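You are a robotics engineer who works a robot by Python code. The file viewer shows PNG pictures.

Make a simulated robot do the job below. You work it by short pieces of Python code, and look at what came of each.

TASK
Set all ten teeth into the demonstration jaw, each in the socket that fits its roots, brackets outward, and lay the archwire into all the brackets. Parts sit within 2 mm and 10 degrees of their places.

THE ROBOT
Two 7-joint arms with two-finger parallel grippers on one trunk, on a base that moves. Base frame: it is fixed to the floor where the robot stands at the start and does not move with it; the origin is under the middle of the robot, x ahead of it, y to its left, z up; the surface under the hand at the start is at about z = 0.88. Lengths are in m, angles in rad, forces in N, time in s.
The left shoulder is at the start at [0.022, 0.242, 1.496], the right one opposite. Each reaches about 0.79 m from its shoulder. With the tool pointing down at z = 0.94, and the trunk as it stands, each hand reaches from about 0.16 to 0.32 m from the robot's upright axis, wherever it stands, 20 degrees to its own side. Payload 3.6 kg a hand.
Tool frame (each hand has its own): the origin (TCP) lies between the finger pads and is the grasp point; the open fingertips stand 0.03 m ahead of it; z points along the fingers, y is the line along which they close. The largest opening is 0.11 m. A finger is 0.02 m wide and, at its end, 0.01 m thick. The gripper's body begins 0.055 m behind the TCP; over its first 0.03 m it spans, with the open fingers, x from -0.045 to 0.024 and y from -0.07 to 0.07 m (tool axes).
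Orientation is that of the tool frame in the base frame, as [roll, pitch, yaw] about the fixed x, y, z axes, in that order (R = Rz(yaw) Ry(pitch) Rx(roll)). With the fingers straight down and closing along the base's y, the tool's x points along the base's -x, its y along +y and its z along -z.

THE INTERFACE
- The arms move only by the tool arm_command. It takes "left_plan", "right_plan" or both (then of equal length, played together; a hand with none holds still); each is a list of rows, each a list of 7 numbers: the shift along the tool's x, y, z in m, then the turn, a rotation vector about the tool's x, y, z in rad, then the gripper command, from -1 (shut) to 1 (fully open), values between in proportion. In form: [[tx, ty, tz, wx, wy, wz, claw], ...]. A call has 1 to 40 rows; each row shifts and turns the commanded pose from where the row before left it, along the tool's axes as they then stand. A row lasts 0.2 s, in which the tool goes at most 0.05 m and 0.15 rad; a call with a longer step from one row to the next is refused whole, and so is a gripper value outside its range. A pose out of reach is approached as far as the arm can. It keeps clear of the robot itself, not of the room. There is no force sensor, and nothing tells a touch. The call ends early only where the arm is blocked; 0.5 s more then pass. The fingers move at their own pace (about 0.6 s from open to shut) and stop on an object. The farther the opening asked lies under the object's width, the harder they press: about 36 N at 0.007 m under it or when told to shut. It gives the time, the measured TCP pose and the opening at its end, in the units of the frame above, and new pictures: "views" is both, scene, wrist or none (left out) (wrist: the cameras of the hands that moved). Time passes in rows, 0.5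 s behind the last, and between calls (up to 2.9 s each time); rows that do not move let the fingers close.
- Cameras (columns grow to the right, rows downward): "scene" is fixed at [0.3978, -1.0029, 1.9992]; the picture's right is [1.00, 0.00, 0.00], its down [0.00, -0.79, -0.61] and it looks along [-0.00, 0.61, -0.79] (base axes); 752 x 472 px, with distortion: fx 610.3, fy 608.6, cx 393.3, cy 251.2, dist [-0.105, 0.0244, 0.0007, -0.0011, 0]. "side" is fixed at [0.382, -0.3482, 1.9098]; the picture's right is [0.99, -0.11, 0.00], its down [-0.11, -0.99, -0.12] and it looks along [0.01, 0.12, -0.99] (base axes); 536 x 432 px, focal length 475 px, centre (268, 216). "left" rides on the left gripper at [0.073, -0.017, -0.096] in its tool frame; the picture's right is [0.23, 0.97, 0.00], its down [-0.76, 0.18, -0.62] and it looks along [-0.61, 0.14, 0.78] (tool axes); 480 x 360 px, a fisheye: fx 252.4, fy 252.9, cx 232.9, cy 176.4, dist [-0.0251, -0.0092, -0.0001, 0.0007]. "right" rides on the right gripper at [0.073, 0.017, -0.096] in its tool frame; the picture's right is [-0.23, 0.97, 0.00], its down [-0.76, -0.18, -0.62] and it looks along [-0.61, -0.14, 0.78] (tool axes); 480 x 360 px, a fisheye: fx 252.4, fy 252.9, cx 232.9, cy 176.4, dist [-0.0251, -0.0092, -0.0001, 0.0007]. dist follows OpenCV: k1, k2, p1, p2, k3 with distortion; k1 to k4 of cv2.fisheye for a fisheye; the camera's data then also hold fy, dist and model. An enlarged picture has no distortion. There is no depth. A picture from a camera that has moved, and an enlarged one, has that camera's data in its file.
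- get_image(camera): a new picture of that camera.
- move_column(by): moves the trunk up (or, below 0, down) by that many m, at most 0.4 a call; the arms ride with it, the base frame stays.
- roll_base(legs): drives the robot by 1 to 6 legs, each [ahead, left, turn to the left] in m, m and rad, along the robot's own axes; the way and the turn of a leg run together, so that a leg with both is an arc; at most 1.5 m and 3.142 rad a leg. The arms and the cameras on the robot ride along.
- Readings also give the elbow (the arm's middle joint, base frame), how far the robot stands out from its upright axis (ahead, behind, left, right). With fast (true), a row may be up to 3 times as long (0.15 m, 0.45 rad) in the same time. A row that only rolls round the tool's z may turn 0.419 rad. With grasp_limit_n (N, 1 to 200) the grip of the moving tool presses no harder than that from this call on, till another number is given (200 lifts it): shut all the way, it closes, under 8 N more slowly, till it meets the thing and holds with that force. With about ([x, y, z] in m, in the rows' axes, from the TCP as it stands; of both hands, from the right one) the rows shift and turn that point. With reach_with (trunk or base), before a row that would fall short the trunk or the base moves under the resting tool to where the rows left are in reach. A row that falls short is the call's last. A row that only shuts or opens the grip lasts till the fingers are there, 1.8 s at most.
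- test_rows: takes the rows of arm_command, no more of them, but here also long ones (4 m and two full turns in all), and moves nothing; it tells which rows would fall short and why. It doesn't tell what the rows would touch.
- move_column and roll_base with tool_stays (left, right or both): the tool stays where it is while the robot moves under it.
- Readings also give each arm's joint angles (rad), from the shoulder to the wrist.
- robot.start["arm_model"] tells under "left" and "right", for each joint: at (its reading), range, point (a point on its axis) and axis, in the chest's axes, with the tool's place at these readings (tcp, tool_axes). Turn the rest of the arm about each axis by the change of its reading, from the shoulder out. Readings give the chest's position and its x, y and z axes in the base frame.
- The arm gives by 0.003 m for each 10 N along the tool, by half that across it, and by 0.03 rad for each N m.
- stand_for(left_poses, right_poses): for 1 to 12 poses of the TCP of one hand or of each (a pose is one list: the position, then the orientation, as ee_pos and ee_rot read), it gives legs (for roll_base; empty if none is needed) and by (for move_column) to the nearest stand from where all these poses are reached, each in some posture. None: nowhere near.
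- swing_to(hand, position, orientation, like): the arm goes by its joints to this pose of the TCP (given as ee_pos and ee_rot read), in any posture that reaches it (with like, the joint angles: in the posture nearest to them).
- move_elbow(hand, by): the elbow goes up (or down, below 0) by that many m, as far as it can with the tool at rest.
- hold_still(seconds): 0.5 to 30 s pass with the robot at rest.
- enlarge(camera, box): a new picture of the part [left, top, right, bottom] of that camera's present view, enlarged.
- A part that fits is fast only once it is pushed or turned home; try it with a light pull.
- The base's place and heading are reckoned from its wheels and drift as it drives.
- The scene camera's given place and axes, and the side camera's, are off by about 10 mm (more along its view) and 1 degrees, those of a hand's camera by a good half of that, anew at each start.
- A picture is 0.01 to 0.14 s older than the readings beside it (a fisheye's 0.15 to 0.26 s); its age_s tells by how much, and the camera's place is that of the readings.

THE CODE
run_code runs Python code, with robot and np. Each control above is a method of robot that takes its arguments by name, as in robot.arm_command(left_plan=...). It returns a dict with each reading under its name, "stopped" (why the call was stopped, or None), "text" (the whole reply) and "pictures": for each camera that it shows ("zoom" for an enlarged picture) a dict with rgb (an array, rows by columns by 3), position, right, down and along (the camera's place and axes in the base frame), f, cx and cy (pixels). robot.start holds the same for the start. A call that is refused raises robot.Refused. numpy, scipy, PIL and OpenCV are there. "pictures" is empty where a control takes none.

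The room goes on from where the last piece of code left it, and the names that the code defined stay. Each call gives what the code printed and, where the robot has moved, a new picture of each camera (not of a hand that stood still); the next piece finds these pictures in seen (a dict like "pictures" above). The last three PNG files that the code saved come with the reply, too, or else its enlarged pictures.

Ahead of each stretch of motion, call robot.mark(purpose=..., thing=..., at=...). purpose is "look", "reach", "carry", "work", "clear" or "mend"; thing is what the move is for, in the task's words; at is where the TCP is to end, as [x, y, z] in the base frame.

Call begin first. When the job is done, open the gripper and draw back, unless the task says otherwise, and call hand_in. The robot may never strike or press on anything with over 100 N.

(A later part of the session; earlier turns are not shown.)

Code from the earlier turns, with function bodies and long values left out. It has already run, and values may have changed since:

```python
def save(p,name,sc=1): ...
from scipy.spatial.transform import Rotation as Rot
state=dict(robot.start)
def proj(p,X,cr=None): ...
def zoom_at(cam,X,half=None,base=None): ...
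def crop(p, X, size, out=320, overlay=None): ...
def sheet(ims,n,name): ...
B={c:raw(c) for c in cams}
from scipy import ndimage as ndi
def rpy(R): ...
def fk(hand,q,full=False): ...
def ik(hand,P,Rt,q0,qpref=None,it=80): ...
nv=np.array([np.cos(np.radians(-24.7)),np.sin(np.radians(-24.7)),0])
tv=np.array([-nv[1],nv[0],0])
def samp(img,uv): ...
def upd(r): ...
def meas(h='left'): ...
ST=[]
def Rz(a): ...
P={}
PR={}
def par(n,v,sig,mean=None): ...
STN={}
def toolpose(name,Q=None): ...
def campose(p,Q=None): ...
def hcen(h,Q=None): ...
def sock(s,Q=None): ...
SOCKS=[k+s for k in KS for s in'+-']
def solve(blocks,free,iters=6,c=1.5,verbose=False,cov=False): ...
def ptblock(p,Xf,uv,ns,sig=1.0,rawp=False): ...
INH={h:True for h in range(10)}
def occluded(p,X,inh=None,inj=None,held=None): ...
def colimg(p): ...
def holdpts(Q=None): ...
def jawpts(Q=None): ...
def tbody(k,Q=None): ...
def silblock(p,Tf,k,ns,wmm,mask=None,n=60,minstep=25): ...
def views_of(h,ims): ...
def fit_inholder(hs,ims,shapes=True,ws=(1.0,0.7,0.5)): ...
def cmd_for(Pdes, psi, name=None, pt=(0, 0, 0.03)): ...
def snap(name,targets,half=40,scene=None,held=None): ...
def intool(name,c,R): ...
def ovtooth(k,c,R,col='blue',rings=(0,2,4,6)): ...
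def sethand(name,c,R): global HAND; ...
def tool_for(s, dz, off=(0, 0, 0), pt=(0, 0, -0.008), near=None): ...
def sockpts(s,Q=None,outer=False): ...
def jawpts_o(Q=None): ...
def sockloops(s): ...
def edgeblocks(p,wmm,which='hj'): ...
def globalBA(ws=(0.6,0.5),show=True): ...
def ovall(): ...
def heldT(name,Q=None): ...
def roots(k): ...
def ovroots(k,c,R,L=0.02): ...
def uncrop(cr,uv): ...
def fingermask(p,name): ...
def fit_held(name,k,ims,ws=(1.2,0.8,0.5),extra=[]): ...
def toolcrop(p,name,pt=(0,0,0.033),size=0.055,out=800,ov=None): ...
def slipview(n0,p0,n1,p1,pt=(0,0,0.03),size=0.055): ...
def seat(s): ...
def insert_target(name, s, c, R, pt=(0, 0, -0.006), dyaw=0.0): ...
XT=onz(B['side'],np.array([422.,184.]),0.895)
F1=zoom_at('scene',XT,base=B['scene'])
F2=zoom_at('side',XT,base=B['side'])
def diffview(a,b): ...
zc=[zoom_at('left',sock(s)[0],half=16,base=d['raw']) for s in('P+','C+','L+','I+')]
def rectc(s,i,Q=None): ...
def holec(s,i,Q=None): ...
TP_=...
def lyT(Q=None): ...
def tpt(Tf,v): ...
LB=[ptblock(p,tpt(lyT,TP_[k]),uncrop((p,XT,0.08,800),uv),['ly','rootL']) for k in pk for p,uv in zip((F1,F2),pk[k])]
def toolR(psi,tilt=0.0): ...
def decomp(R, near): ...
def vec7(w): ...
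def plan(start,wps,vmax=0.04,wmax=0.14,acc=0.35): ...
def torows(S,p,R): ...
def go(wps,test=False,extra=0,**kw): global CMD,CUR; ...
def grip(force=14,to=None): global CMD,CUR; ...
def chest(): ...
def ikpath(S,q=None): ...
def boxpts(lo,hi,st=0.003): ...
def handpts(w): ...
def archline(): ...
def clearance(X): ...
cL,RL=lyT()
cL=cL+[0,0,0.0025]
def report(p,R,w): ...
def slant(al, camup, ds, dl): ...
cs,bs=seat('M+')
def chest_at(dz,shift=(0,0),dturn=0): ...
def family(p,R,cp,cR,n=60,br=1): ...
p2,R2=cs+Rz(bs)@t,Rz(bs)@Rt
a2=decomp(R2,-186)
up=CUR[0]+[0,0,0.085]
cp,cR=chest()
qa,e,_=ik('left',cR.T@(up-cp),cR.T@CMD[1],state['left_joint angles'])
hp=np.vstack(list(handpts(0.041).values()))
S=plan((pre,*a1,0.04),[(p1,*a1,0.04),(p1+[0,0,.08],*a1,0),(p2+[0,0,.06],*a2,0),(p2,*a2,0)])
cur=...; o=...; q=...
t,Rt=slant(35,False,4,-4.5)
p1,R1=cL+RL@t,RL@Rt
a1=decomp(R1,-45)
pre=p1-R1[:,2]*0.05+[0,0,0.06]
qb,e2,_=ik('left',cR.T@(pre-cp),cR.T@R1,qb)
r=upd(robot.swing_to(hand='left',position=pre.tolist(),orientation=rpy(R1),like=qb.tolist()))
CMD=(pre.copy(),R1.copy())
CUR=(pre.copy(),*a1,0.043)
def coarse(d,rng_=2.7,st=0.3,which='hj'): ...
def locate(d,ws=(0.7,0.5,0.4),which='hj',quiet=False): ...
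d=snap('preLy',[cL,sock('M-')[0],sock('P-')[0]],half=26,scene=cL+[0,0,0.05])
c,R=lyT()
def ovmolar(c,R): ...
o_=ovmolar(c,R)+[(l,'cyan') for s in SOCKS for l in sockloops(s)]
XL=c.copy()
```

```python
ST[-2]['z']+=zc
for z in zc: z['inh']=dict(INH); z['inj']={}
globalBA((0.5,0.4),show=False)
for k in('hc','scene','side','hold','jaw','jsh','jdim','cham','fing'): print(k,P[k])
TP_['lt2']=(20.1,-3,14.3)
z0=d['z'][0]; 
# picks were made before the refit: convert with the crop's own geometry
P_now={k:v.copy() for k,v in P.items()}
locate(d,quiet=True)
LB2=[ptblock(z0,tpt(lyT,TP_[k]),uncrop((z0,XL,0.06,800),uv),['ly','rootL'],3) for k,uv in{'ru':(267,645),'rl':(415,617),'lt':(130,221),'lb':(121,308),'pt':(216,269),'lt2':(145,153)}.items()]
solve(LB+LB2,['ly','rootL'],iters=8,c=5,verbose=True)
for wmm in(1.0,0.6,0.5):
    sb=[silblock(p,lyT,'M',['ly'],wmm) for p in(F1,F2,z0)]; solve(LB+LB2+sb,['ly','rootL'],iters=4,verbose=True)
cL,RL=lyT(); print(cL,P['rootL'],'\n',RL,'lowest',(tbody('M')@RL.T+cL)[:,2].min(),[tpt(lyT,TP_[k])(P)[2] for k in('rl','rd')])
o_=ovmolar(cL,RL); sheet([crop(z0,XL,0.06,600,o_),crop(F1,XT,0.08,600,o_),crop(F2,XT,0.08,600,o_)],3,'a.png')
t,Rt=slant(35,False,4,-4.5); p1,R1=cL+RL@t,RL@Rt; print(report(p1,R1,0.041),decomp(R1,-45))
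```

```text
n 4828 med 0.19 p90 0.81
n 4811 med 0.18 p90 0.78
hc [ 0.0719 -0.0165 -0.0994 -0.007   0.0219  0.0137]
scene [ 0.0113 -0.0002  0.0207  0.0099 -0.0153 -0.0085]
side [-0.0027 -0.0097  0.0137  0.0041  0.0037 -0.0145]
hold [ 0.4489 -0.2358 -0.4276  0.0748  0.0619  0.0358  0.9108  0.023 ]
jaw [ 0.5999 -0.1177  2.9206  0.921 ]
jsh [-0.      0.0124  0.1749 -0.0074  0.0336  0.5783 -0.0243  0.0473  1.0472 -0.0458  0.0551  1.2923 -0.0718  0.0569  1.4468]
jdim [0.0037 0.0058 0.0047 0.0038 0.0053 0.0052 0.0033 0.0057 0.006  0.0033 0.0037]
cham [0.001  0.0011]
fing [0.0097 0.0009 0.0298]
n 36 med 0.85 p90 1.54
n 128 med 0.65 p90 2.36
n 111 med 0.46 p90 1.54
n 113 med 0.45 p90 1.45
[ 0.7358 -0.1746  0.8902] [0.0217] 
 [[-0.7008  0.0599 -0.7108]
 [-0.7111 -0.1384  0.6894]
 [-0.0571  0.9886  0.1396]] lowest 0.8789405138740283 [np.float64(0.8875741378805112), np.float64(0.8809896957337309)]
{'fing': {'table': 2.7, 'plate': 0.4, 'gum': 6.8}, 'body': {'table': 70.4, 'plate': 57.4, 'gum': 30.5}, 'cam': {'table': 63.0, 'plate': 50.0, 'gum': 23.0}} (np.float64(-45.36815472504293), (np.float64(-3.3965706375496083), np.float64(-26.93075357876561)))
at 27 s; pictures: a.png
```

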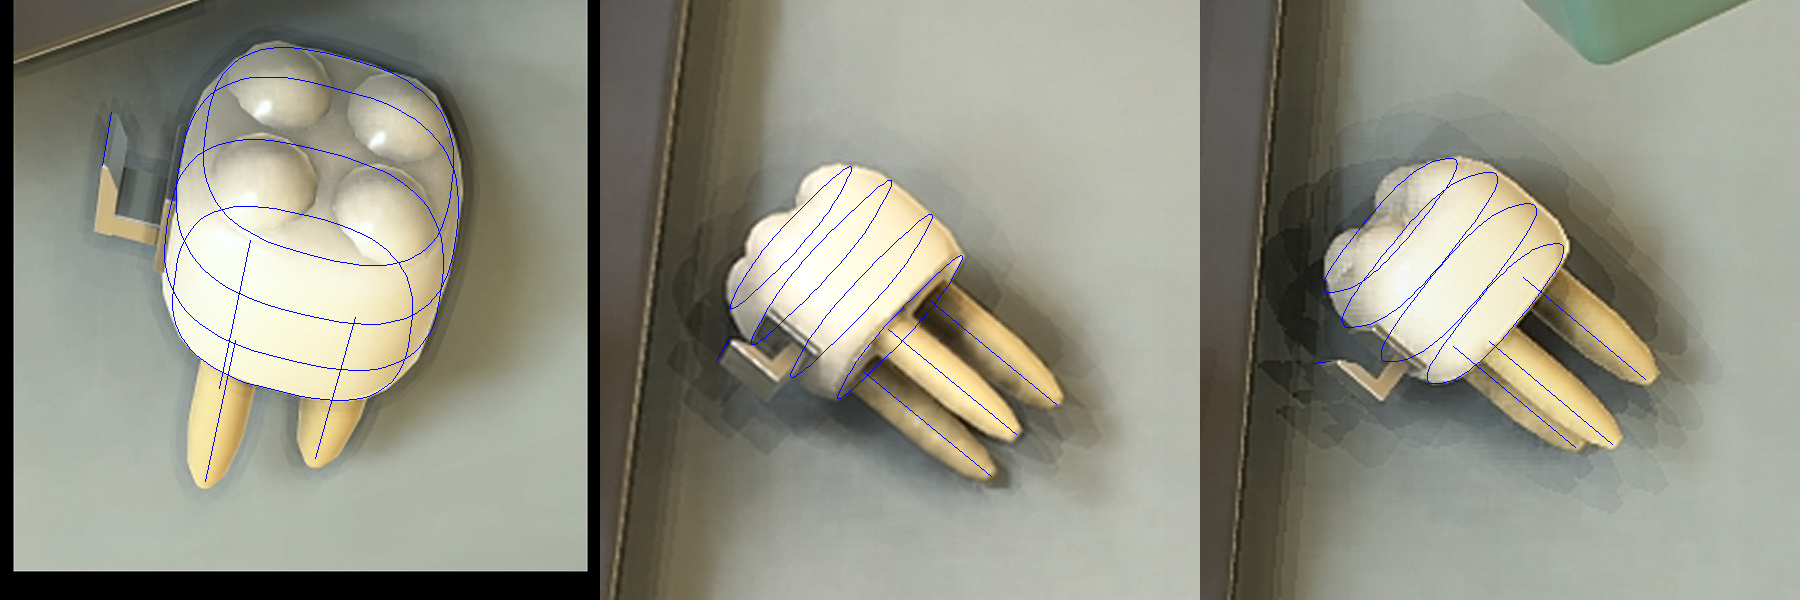

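```python
ZT=0.879
p1=p1-RL[:,0]*0.0008; a1=decomp(R1,-45)
def off_at(name,pt=(0,0,0.03)):
    dd=STN[name]; tp,tR=toolpose(name); cp_,cR_=dd['cmd']; pt=np.array(pt); return (tp+tR@pt)-(cp_+cR_@pt)
off=off_at('preLy'); print(off)
go([(p1-off+[0,0,0.035],*a1,0.041,0.03,0.015),(p1-off+[0,0,0.005],*a1,0.041,0.01)])
d=snap('nearLy',[cL,sock('M-')[0],sock('P-')[0],sock('M+')[0]],half=36,scene=cL+[0,0,0.02]); locate(d)
tp,tR=toolpose('nearLy'); print(report(tp,tR,0.041),(tp-p1)*1e3)
def ovfing(name):
    tp,tR=toolpose(name); w=STN[name]['w']/2+P['fing'][1]
    return [(np.array([[.0097,s*w,-.01],[.0097,s*w,.0298],[-.0097,s*w,.0298],[-.0097,s*w,-.01]])@tR.T+tp,'yellow') for s in(1,-1)]
o_=ovmolar(cL,RL)+ovfing('nearLy'); sheet([crop(d['z'][0],cL,0.07,800,o_),crop(d['scene'],cL+[0,0,.01],0.09,800,o_)],2,'a.png'); save(d['raw'],'b.png',2)
```

```text
[-0.0002  0.0004 -0.0019]
7 rows t 29.2 cmd [ 0.7204 -0.1653  0.9236] meas-cmd mm [ 0.2  0.3 -0.4] rot mrad [-3.2  0.  -0.6] w 0.0409 q [0.981, 1.52, -1.346, 1.381, 1.74, -0.74, 0.232] elb [0.4496, 0.0492, 1.2196]
n 316 med 0.17 p90 0.53
nearLy coarse [ 0.6 -0.3 -0.3] 0.75 158 vis-read [ 0.7 -0.3 -0.3 -0.   0.2 -0.8] act-cmd [ 0.1  0.6 -1.3] [-3.1  0.5 -0.3]
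{'fing': {'table': 10.5, 'plate': 2.9, 'gum': 9.2}, 'body': {'table': 78.2, 'plate': 63.2, 'gum': 36.2}, 'cam': {'table': 70.6, 'plate': 55.6, 'gum': 28.6}} [0.2329 0.1406 5.6396]
at 29 s; pictures: scene, left, side, a.png, b.png
```

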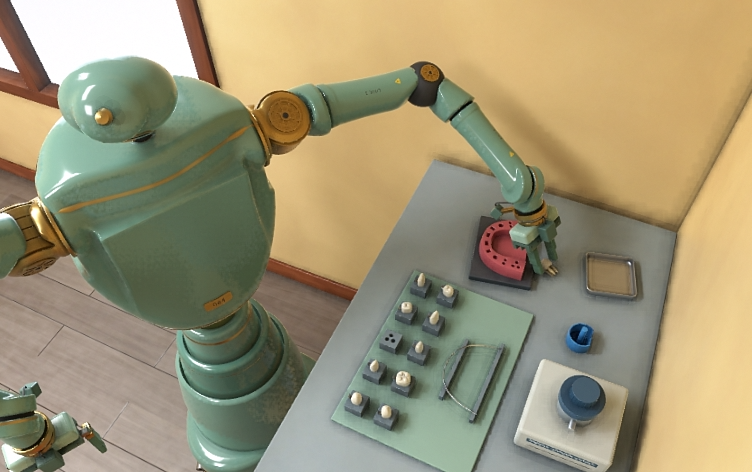

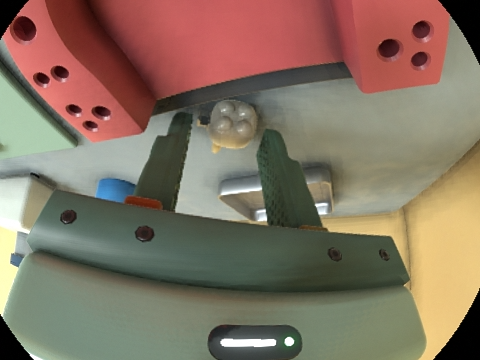

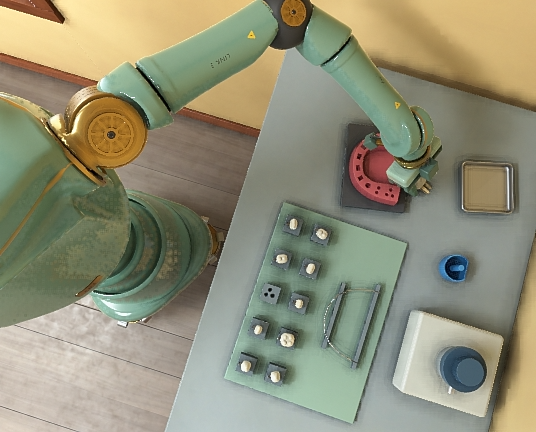

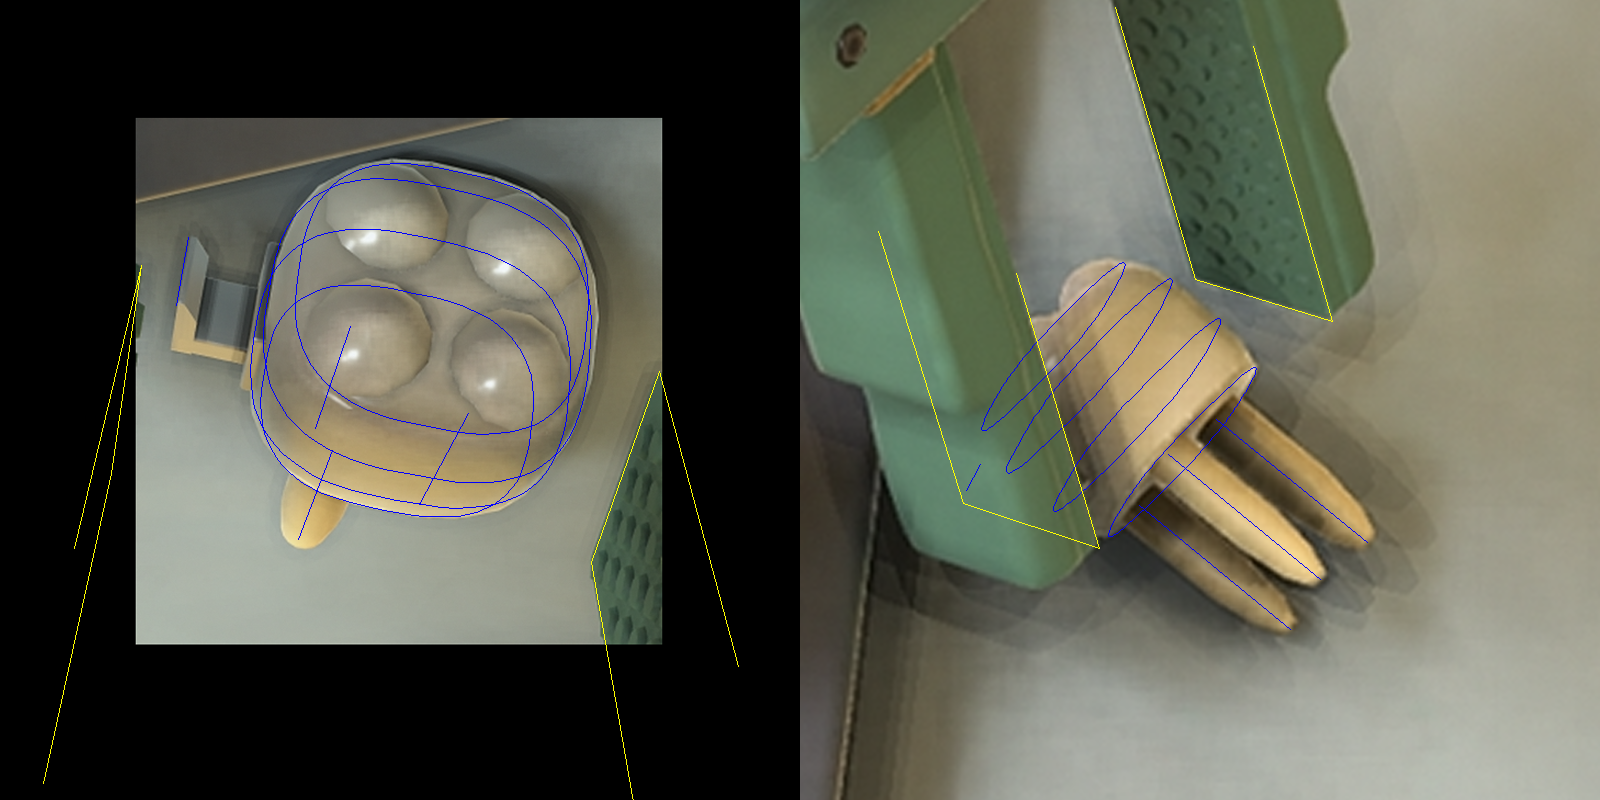

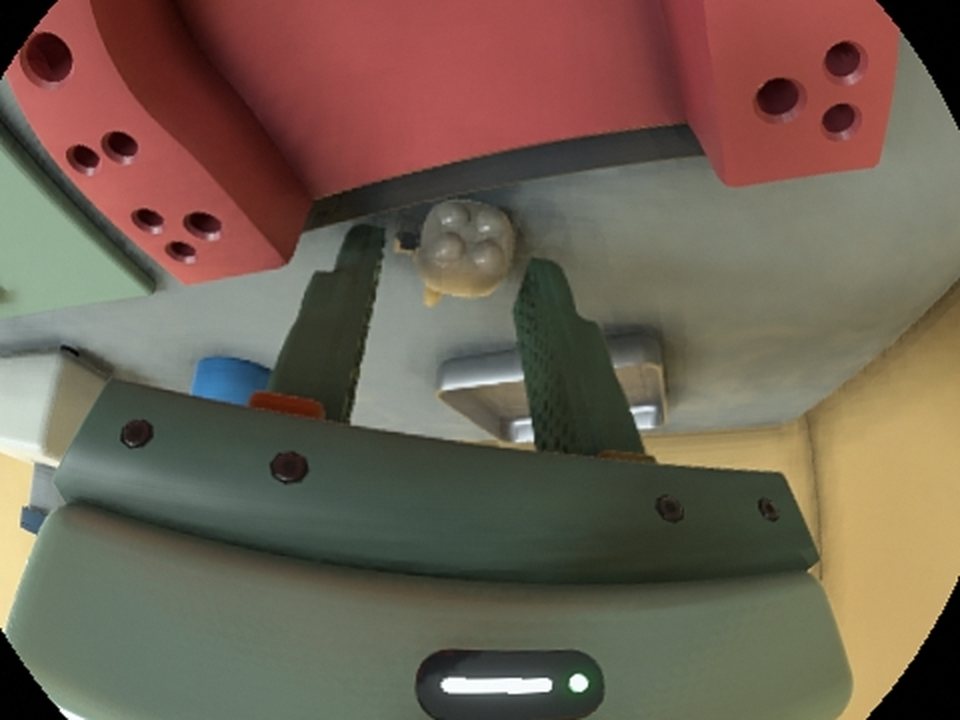

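```python
off=off_at('nearLy')
go([(p1-off+[0,0,-0.0003],*a1,0.038,0.004)])
grip(16)
d=snap('gripLy',[(222,135),sock('M-')[0],sock('P-')[0],sock('M+')[0]],half=44,scene=cL+[0,0,0.02],held='M'); locate(d)
o_=ovmolar(cL,RL)+ovfing('gripLy'); sheet([crop(d['z'][0],cL+RL[:,2]*0.005,0.06,800,o_),crop(d['scene'],cL+[0,0,.01],0.09,800,o_)],2,'a.png')
```

```text
2 rows t 30.6 cmd [ 0.7201 -0.1653  0.9177] meas-cmd mm [-0.2  0.9  0. ] rot mrad [-2.5 -0.6  1.9] w 0.0384 q [0.97, 1.513, -1.351, 1.375, 1.728, -0.721, 0.236] elb [0.4481, 0.0456, 1.216]
t 31.2 w 0.0329 None [0.1 0.7 0.1]
n 125 med 0.18 p90 1.06
gripLy coarse [-0.  -0.  -1.5] 0.56 64 vis-read [ 0.2 -0.1 -1.3 -0.   0.1  0. ] act-cmd [-0.2  0.7 -1.8] [-0.2  0.2  1.1]
at 31 s; pictures: scene, left, side, a.png
```

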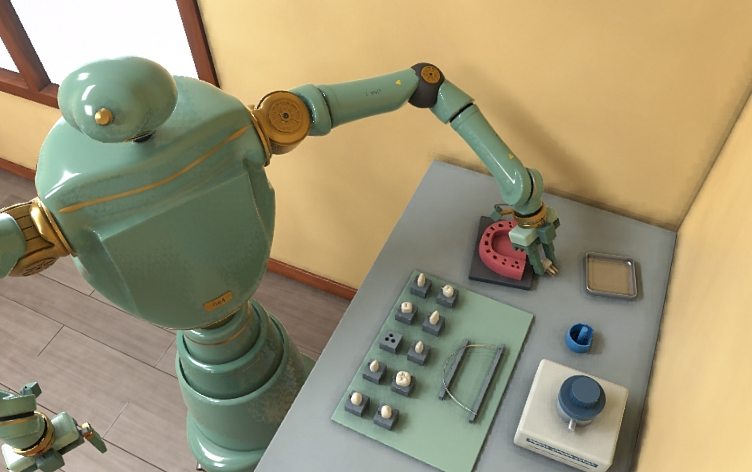

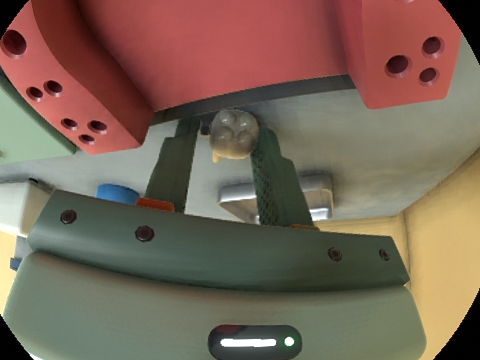

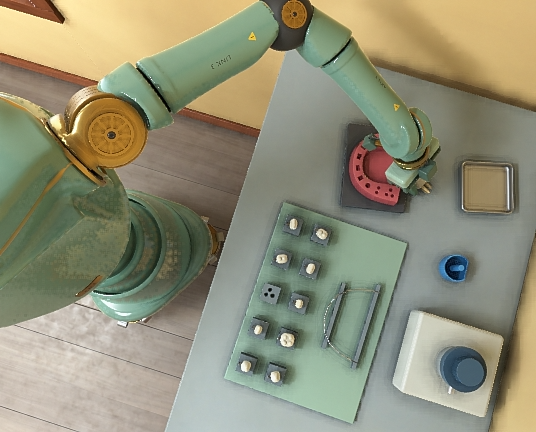

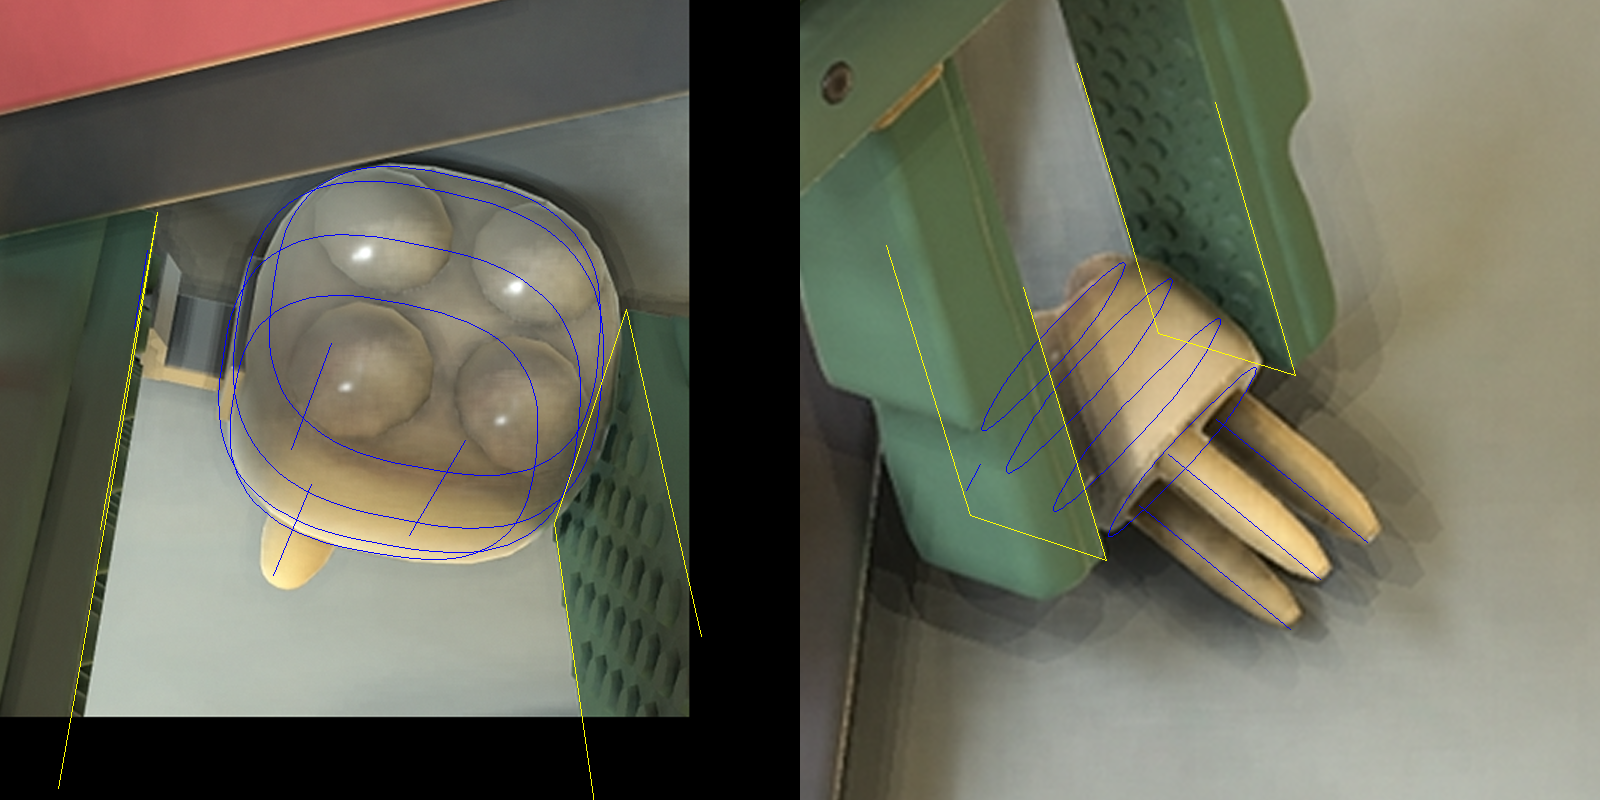

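```python
sethand('gripLy',cL-RL[:,0]*0.0008,RL)
def tool_full(s,dz,near):
    cs,bs=seat(s); R=Rz(bs)@HAND[1].T; return cs+[0,0,dz]-R@HAND[0],R,decomp(R,near)
p2,R2,a2=tool_full('M+',0.030,-186); print(p2,a2)
p0=CUR[0].copy()
wps=[(p0+[0,0,0.02],CUR[1],CUR[2],0,0.012),(p0+[0,0,0.075],CUR[1],CUR[2],0,0.03,0.03),(p2+[0,0,0.04],*a2,0,0.04,0.015),(p2,*a2,0,0.012)]
S=go(wps,test=True)
Xt=np.array([[5.2,6,-22],[5.2,-6,-22],[-6.3,0,-22]])*1e-3@HAND[1].T+HAND[0]
print([round(min(min(clearance(np.vstack([v,Xt])@toolR(s[3],s[4:6]).T+s[:3]).values()) for v in handpts(0.034).values())*1e3) for s in S])
o=ikpath(S); print(o[-1],max(x[2]@tv for x in o))
```

```text
[ 0.6599 -0.0719  0.9727] (np.float64(-185.49713829834616), (np.float64(-0.06744544030251842), np.float64(55.00427912808039)))
28 every row is in reach
[5, 11, 22, 34, 39, 43, 47, 49, 47, 46, 47, 50, 48, 42, 37, 34, 33, 33, 35, 37, 39, 41, 43, 42, 38, 26, 14, 8]
(array([ 1.0408,  1.8749, -1.6937,  2.0225,  0.2843, -0.9415, -0.843 ]), np.float64(4.1469593450424924e-07), array([0.3903, 0.1225, 1.2778])) 0.27661564633420155
at 31 s; pictures: scene, side
```

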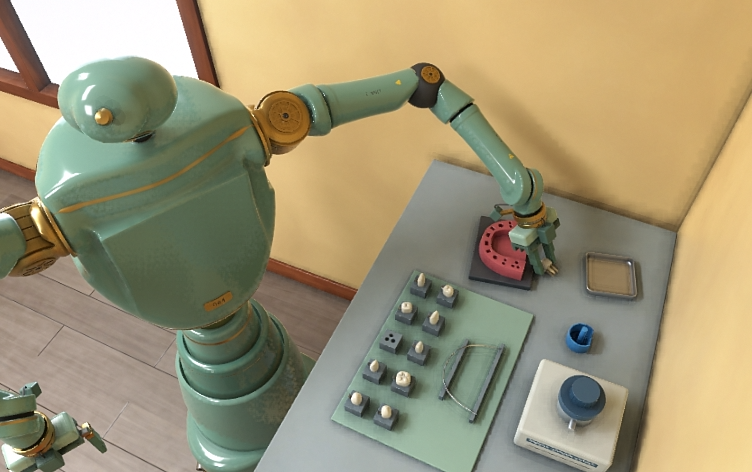

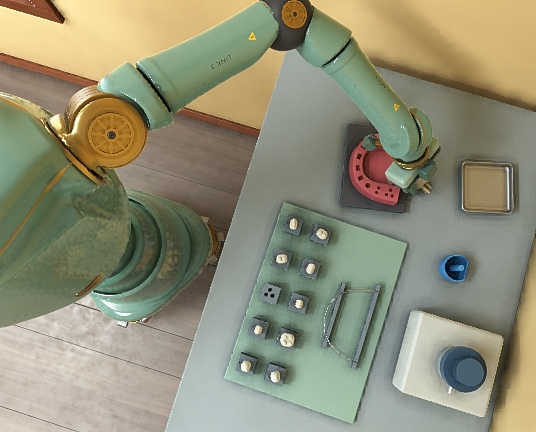

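```python
robot.mark(purpose='mend',thing='fallen molar tooth to its socket',at=tool_full('M+',0,-186)[0].round(4).tolist())
go(wps)
d=snap('hov2',[sock('M+')[0],sock('P+')[0],sock('C+')[0],sock('M-')[0],sock('P-')[0],(225,130)],half=40,scene=sock('M+')[0]+[0,0,0.02],held='M'); locate(d)
IHR=HAND[1].copy(); par('ih',[*HAND[0],0,0,0],[.001,.0007,.001,.03,.06,.03])
cc,RR=heldT('hov2'); o_=ovmolar(cc,RR)+[(l,'cyan') for l in sockloops('M+')]+ovfing('hov2')
CRh=(d['z'][-1],cc.copy(),0.06,800); CRs=(d['scene'],cc-[0,0,.005],0.07,800)
sheet([crop(*CRh,o_),crop(*CRs,o_)],2,'a.png')
zz=zoom_at('side',cc,base=B['side']); save(zz,'b.png',1.5)
```

```text
28 rows t 37.2 cmd [ 0.6599 -0.0719  0.9727] meas-cmd mm [1.6 1.3 0.2] rot mrad [ 1.7 -2.2 -1.2] w 0.0329 q [1.117, 1.874, -1.756, 2.012, 0.284, -0.934, -0.874] elb [0.3874, 0.1256, 1.2725]
n 241 med 0.16 p90 0.43
hov2 coarse [-0.   0.6  2.7] 0.76 122 vis-read [-0.4  0.4  2.6 -0.9  0.  -0.3] act-cmd [0.1 2.3 2.5] [ 0.5 -1.9 -2.4]
at 37 s; pictures: scene, left, side, a.png, b.png
```

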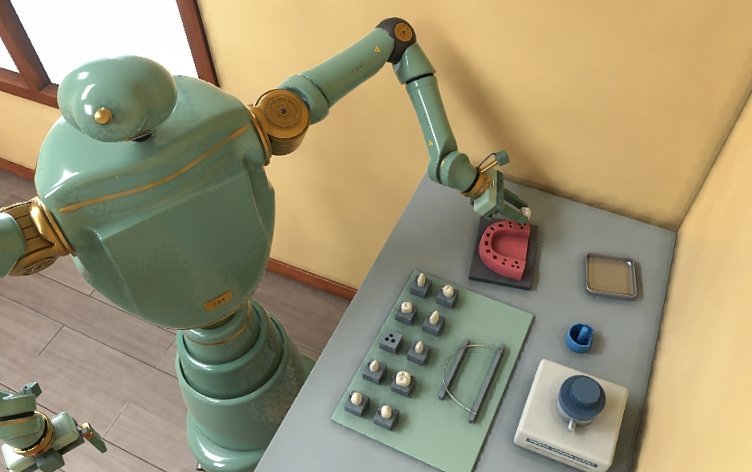

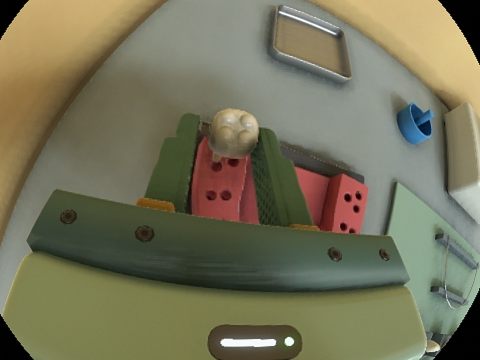

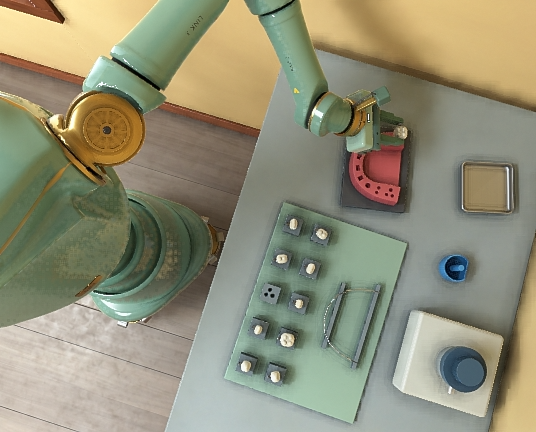

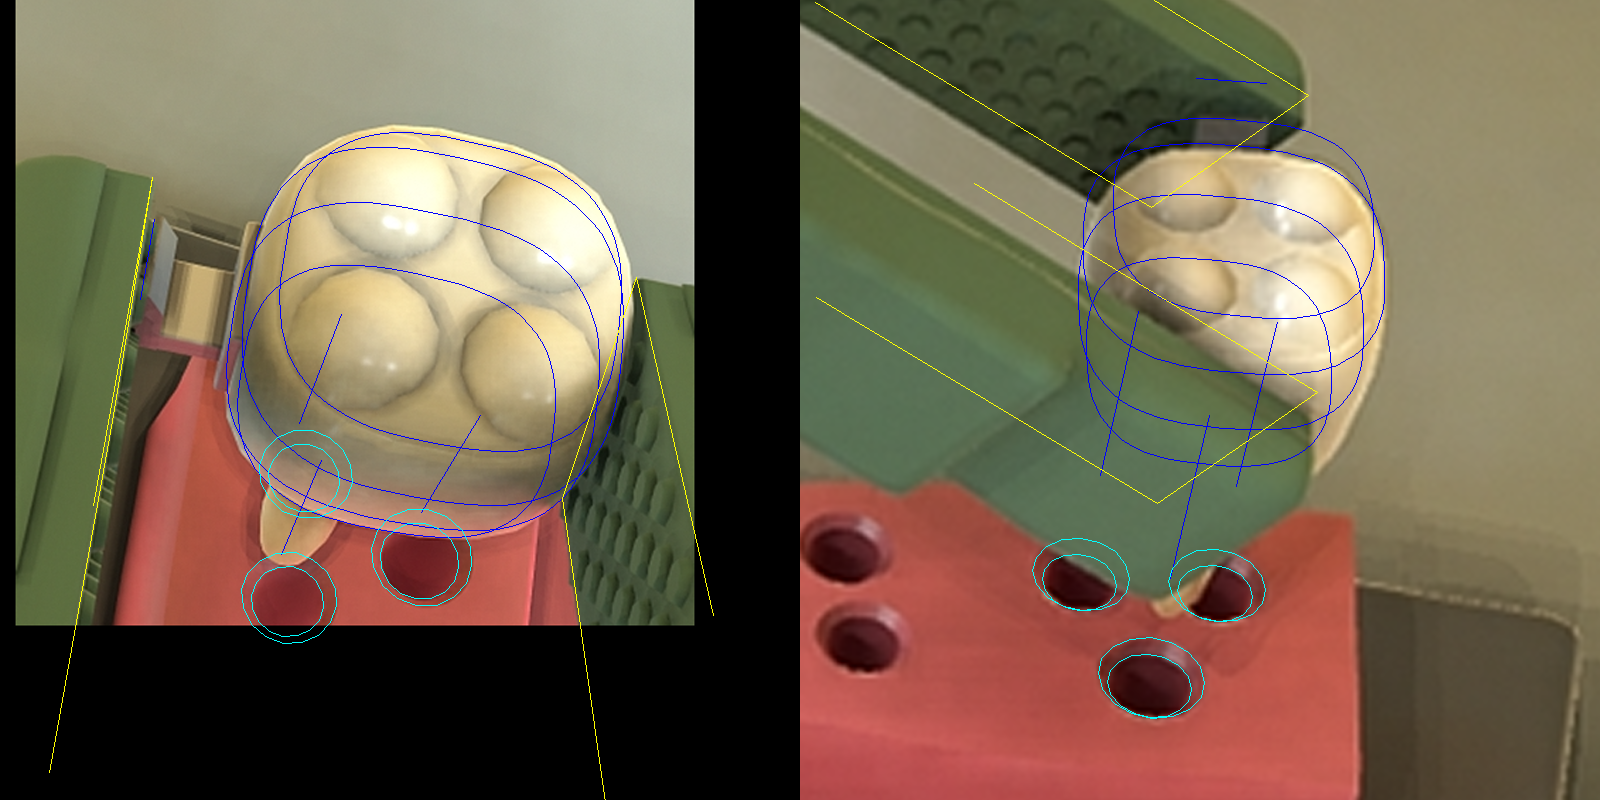

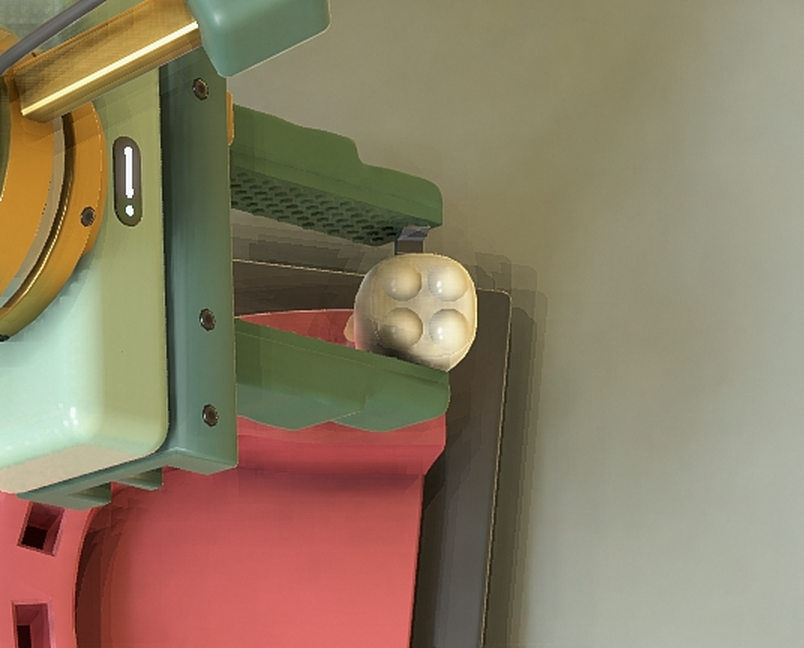

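```python
print(d['raw']['age_s'],[z['age_s'] for z in d['z']],d['scene']['age_s'])
d1=d
d=snap('hov2b',[sock('M+')[0],sock('P+')[0],sock('C+')[0],sock('M-')[0],sock('P-')[0],(225,130)],half=40,scene=sock('M+')[0]+[0,0,0.02],held='M'); locate(d)
print(d['raw']['age_s'],d['raw']['position'],d1['raw']['position'])
o_=[(l,'cyan') for s in SOCKS for l in sockloops(s)]
sheet([crop(dd['z'][i],sock(s)[0],0.06,500,o_) for dd in(d1,d) for i,s in((0,'M+'),(1,'P+'),(3,'M-'))],3,'a.png')
```

```text
0.228 [0.228, 0.228, 0.228, 0.228, 0.228, 0.228] 0.069
n 240 med 0.15 p90 0.41
hov2b coarse [-0.   0.6  2.7] 0.76 122 vis-read [-0.4  0.4  2.6 -0.9  0.  -0.3] act-cmd [0.1 2.3 2.5] [ 0.5 -1.9 -2.3]
0.228 [ 0.6239 -0.0487  1.0867] [ 0.6239 -0.0487  1.0867]
at 37 s; pictures: a.png
```

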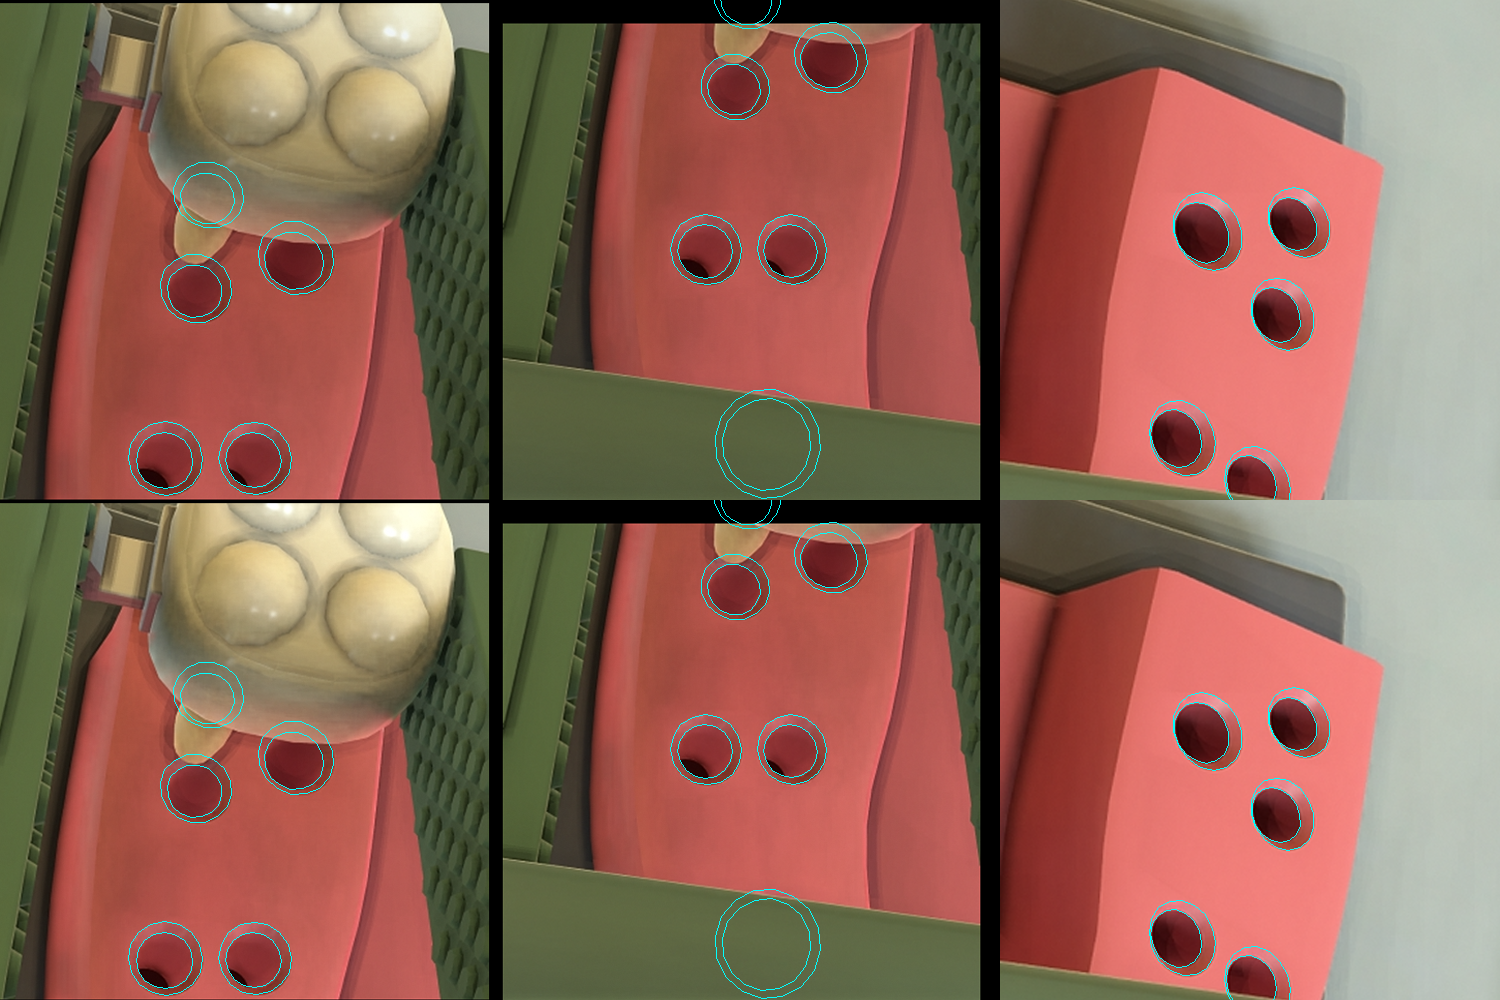

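```python
m0=meas()[0]; r=upd(robot.hold_still(seconds=0.5)); print(r['time_s'],(meas()[0]-m0)*1e3)
d=snap('hov2c',[sock('M+')[0],sock('P+')[0],sock('C+')[0],sock('M-')[0],sock('P-')[0],(225,130)],half=40,scene=sock('M+')[0]+[0,0,0.02],held='M'); locate(d)
cc,RR=heldT('hov2c'); o_=ovmolar(cc,RR)+[(l,'cyan') for l in sockloops('M+')]+ovfing('hov2c')
CRh=(d['z'][-1],cc.copy(),0.06,800); CRs=(d['scene'],cc-[0,0,.005],0.07,800)
sheet([crop(*CRh,o_),crop(*CRs,o_)],2,'a.png')
```

```text
37.7 [0.  0.1 0.2]
n 214 med 0.24 p90 1.0
hov2c coarse [-0.3  0.9 -0. ] 0.83 122 vis-read [ 0.   1.   0.3 -3.  -0.3  3.2] act-cmd [0.6 2.9 0.5] [ 2.8 -1.6 -5.9]
at 38 s; pictures: scene, side, a.png
```

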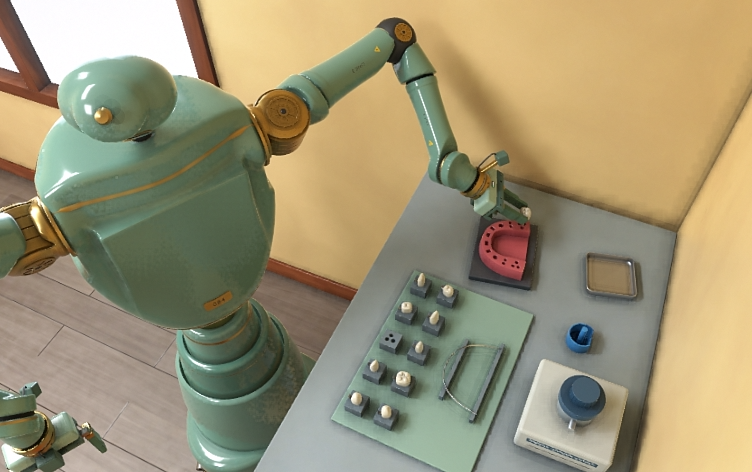

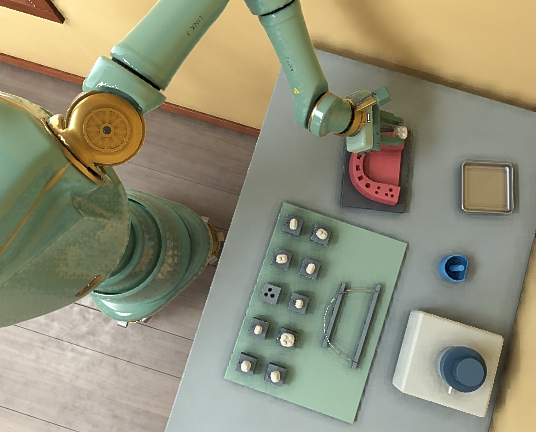

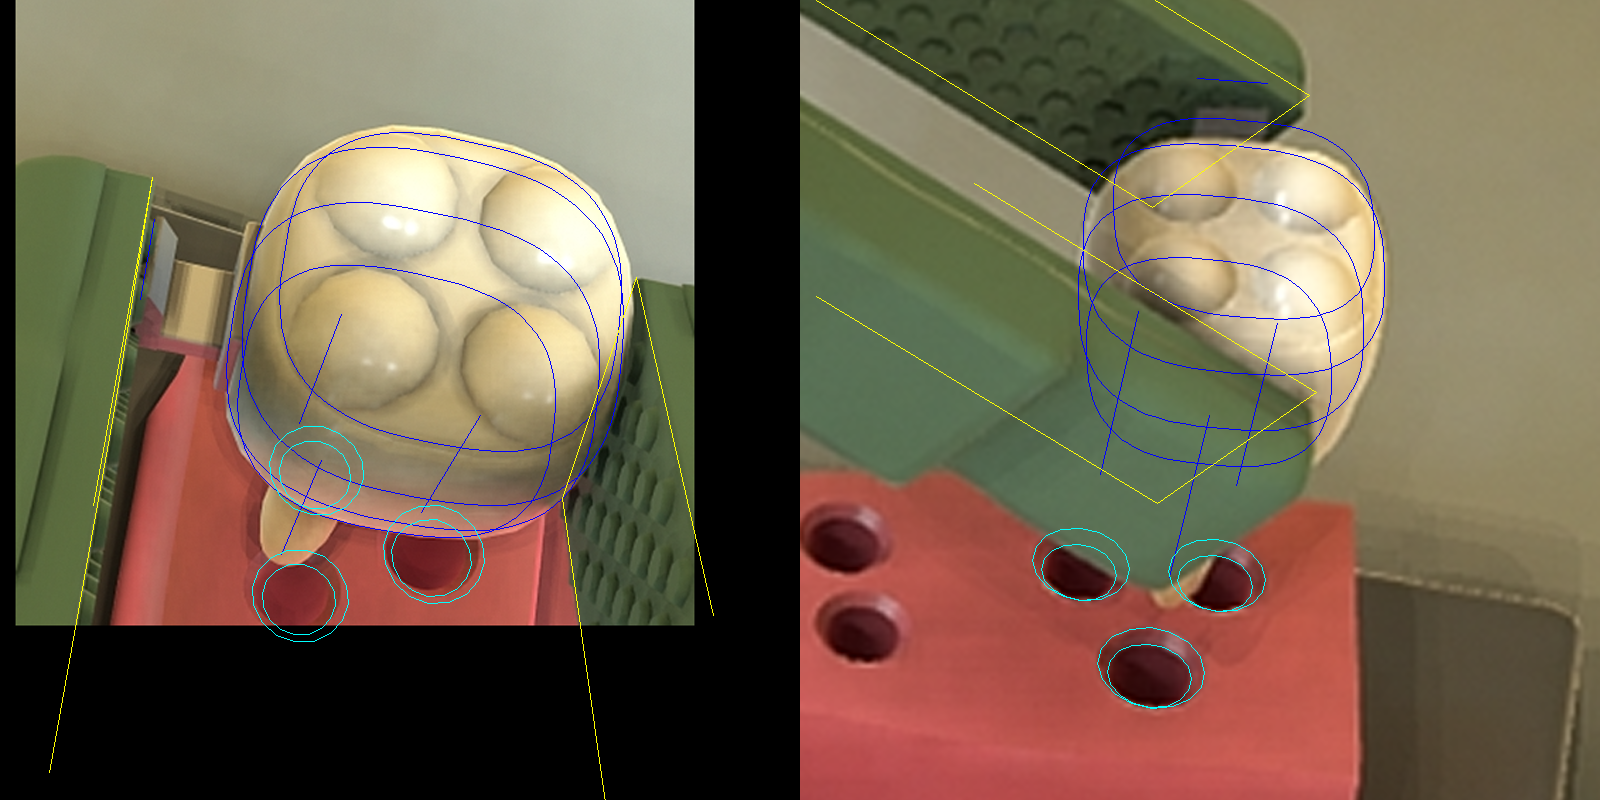

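```python
o_=[(l,'cyan') for s in SOCKS for l in sockloops(s)]
ims=[crop(d['z'][i],sock(s)[0],0.06,500,o_) for i,s in((0,'M+'),(1,'P+'),(3,'M-'))]
n='st_hov2c'; print(P[n]-PR[n][0],PR[n][0],PR['st_hov2'][0],P['st_hov2'],d['pose'][1]-STN['hov2']['pose'][1])
P[n]=PR[n][0].copy(); print(coarse(d))
o_=[(l,'cyan') for s in SOCKS for l in sockloops(s)]
ims+=[crop(d['z'][i],sock(s)[0],0.06,500,o_) for i,s in((0,'M+'),(1,'P+'),(3,'M-'))]
sheet(ims,3,'a.png')
for wmm in(0.7,0.5,0.4):
    bl=[b for p in d['z'] if p['f']>450 for b in edgeblocks(p,wmm)]
    print([(len(f(P)),np.median(np.abs(f(P))).round(2)) for f,_ in bl])
    for it in range(3): solve(bl,[n],iters=1,verbose=True); print(((P[n]-PR[n][0])*1e3).round(2))
```

```text
[ 0.      0.001   0.0003 -0.003  -0.0003  0.0032] [ 0.6605 -0.0699  0.9729 -0.0005 -0.0004 -0.0002] [ 0.6605 -0.07    0.9727 -0.0007 -0.0001 -0.0001] [ 0.6601 -0.0696  0.9753 -0.0016 -0.0001 -0.0003] [[-0.0001 -0.0002  0.    ]
 [-0.0006  0.      0.0002]
 [ 0.     -0.0006  0.    ]]
(array([-0.3,  0.9, -0. ]), np.float64(0.8328993217184094), 122)
[(10, np.float64(2.65)), (10, np.float64(2.3)), (10, np.float64(2.29)), (47, np.float64(0.7)), (48, np.float64(0.59))]
n 125 med 0.88 p90 2.93
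[-0.1   0.92  0.1  -2.   -0.15  2.16]
n 125 med 0.32 p90 1.9
[ 0.01  0.92  0.14 -2.68 -0.2   2.83]
n 125 med 0.3 p90 1.5
[ 0.06  0.9   0.13 -2.99 -0.21  3.13]
[(12, np.float64(1.06)), (6, np.float64(1.07)), (13, np.float64(0.79)), (8, np.float64(0.68)), (13, np.float64(0.96)), (7, np.float64(1.72)), (48, np.float64(0.26)), (33, np.float64(0.37)), (48, np.float64(0.19)), (33, np.float64(0.16))]
n 221 med 0.29 p90 1.35
[ 0.05  0.94  0.22 -3.06 -0.32  3.33]
n 221 med 0.29 p90 1.28
[ 0.04  0.96  0.24 -3.06 -0.31  3.32]
n 221 med 0.28 p90 1.26
[ 0.04  0.96  0.25 -3.05 -0.31  3.31]
[(11, np.float64(0.65)), (6, np.float64(1.36)), (9, np.float64(0.48)), (10, np.float64(1.45)), (11, np.float64(0.82)), (9, np.float64(1.93)), (48, np.float64(0.23)), (33, np.float64(0.37)), (48, np.float64(0.15)), (33, np.float64(0.16))]
n 218 med 0.23 p90 1.05
[ 0.01  1.    0.28 -2.95 -0.31  3.17]
n 218 med 0.24 p90 1.21
[-0.01  1.01  0.29 -2.89 -0.3   3.09]
n 218 med 0.24 p90 1.3
[-0.01  1.02  0.29 -2.86 -0.3   3.05]
at 38 s; pictures: a.png
```

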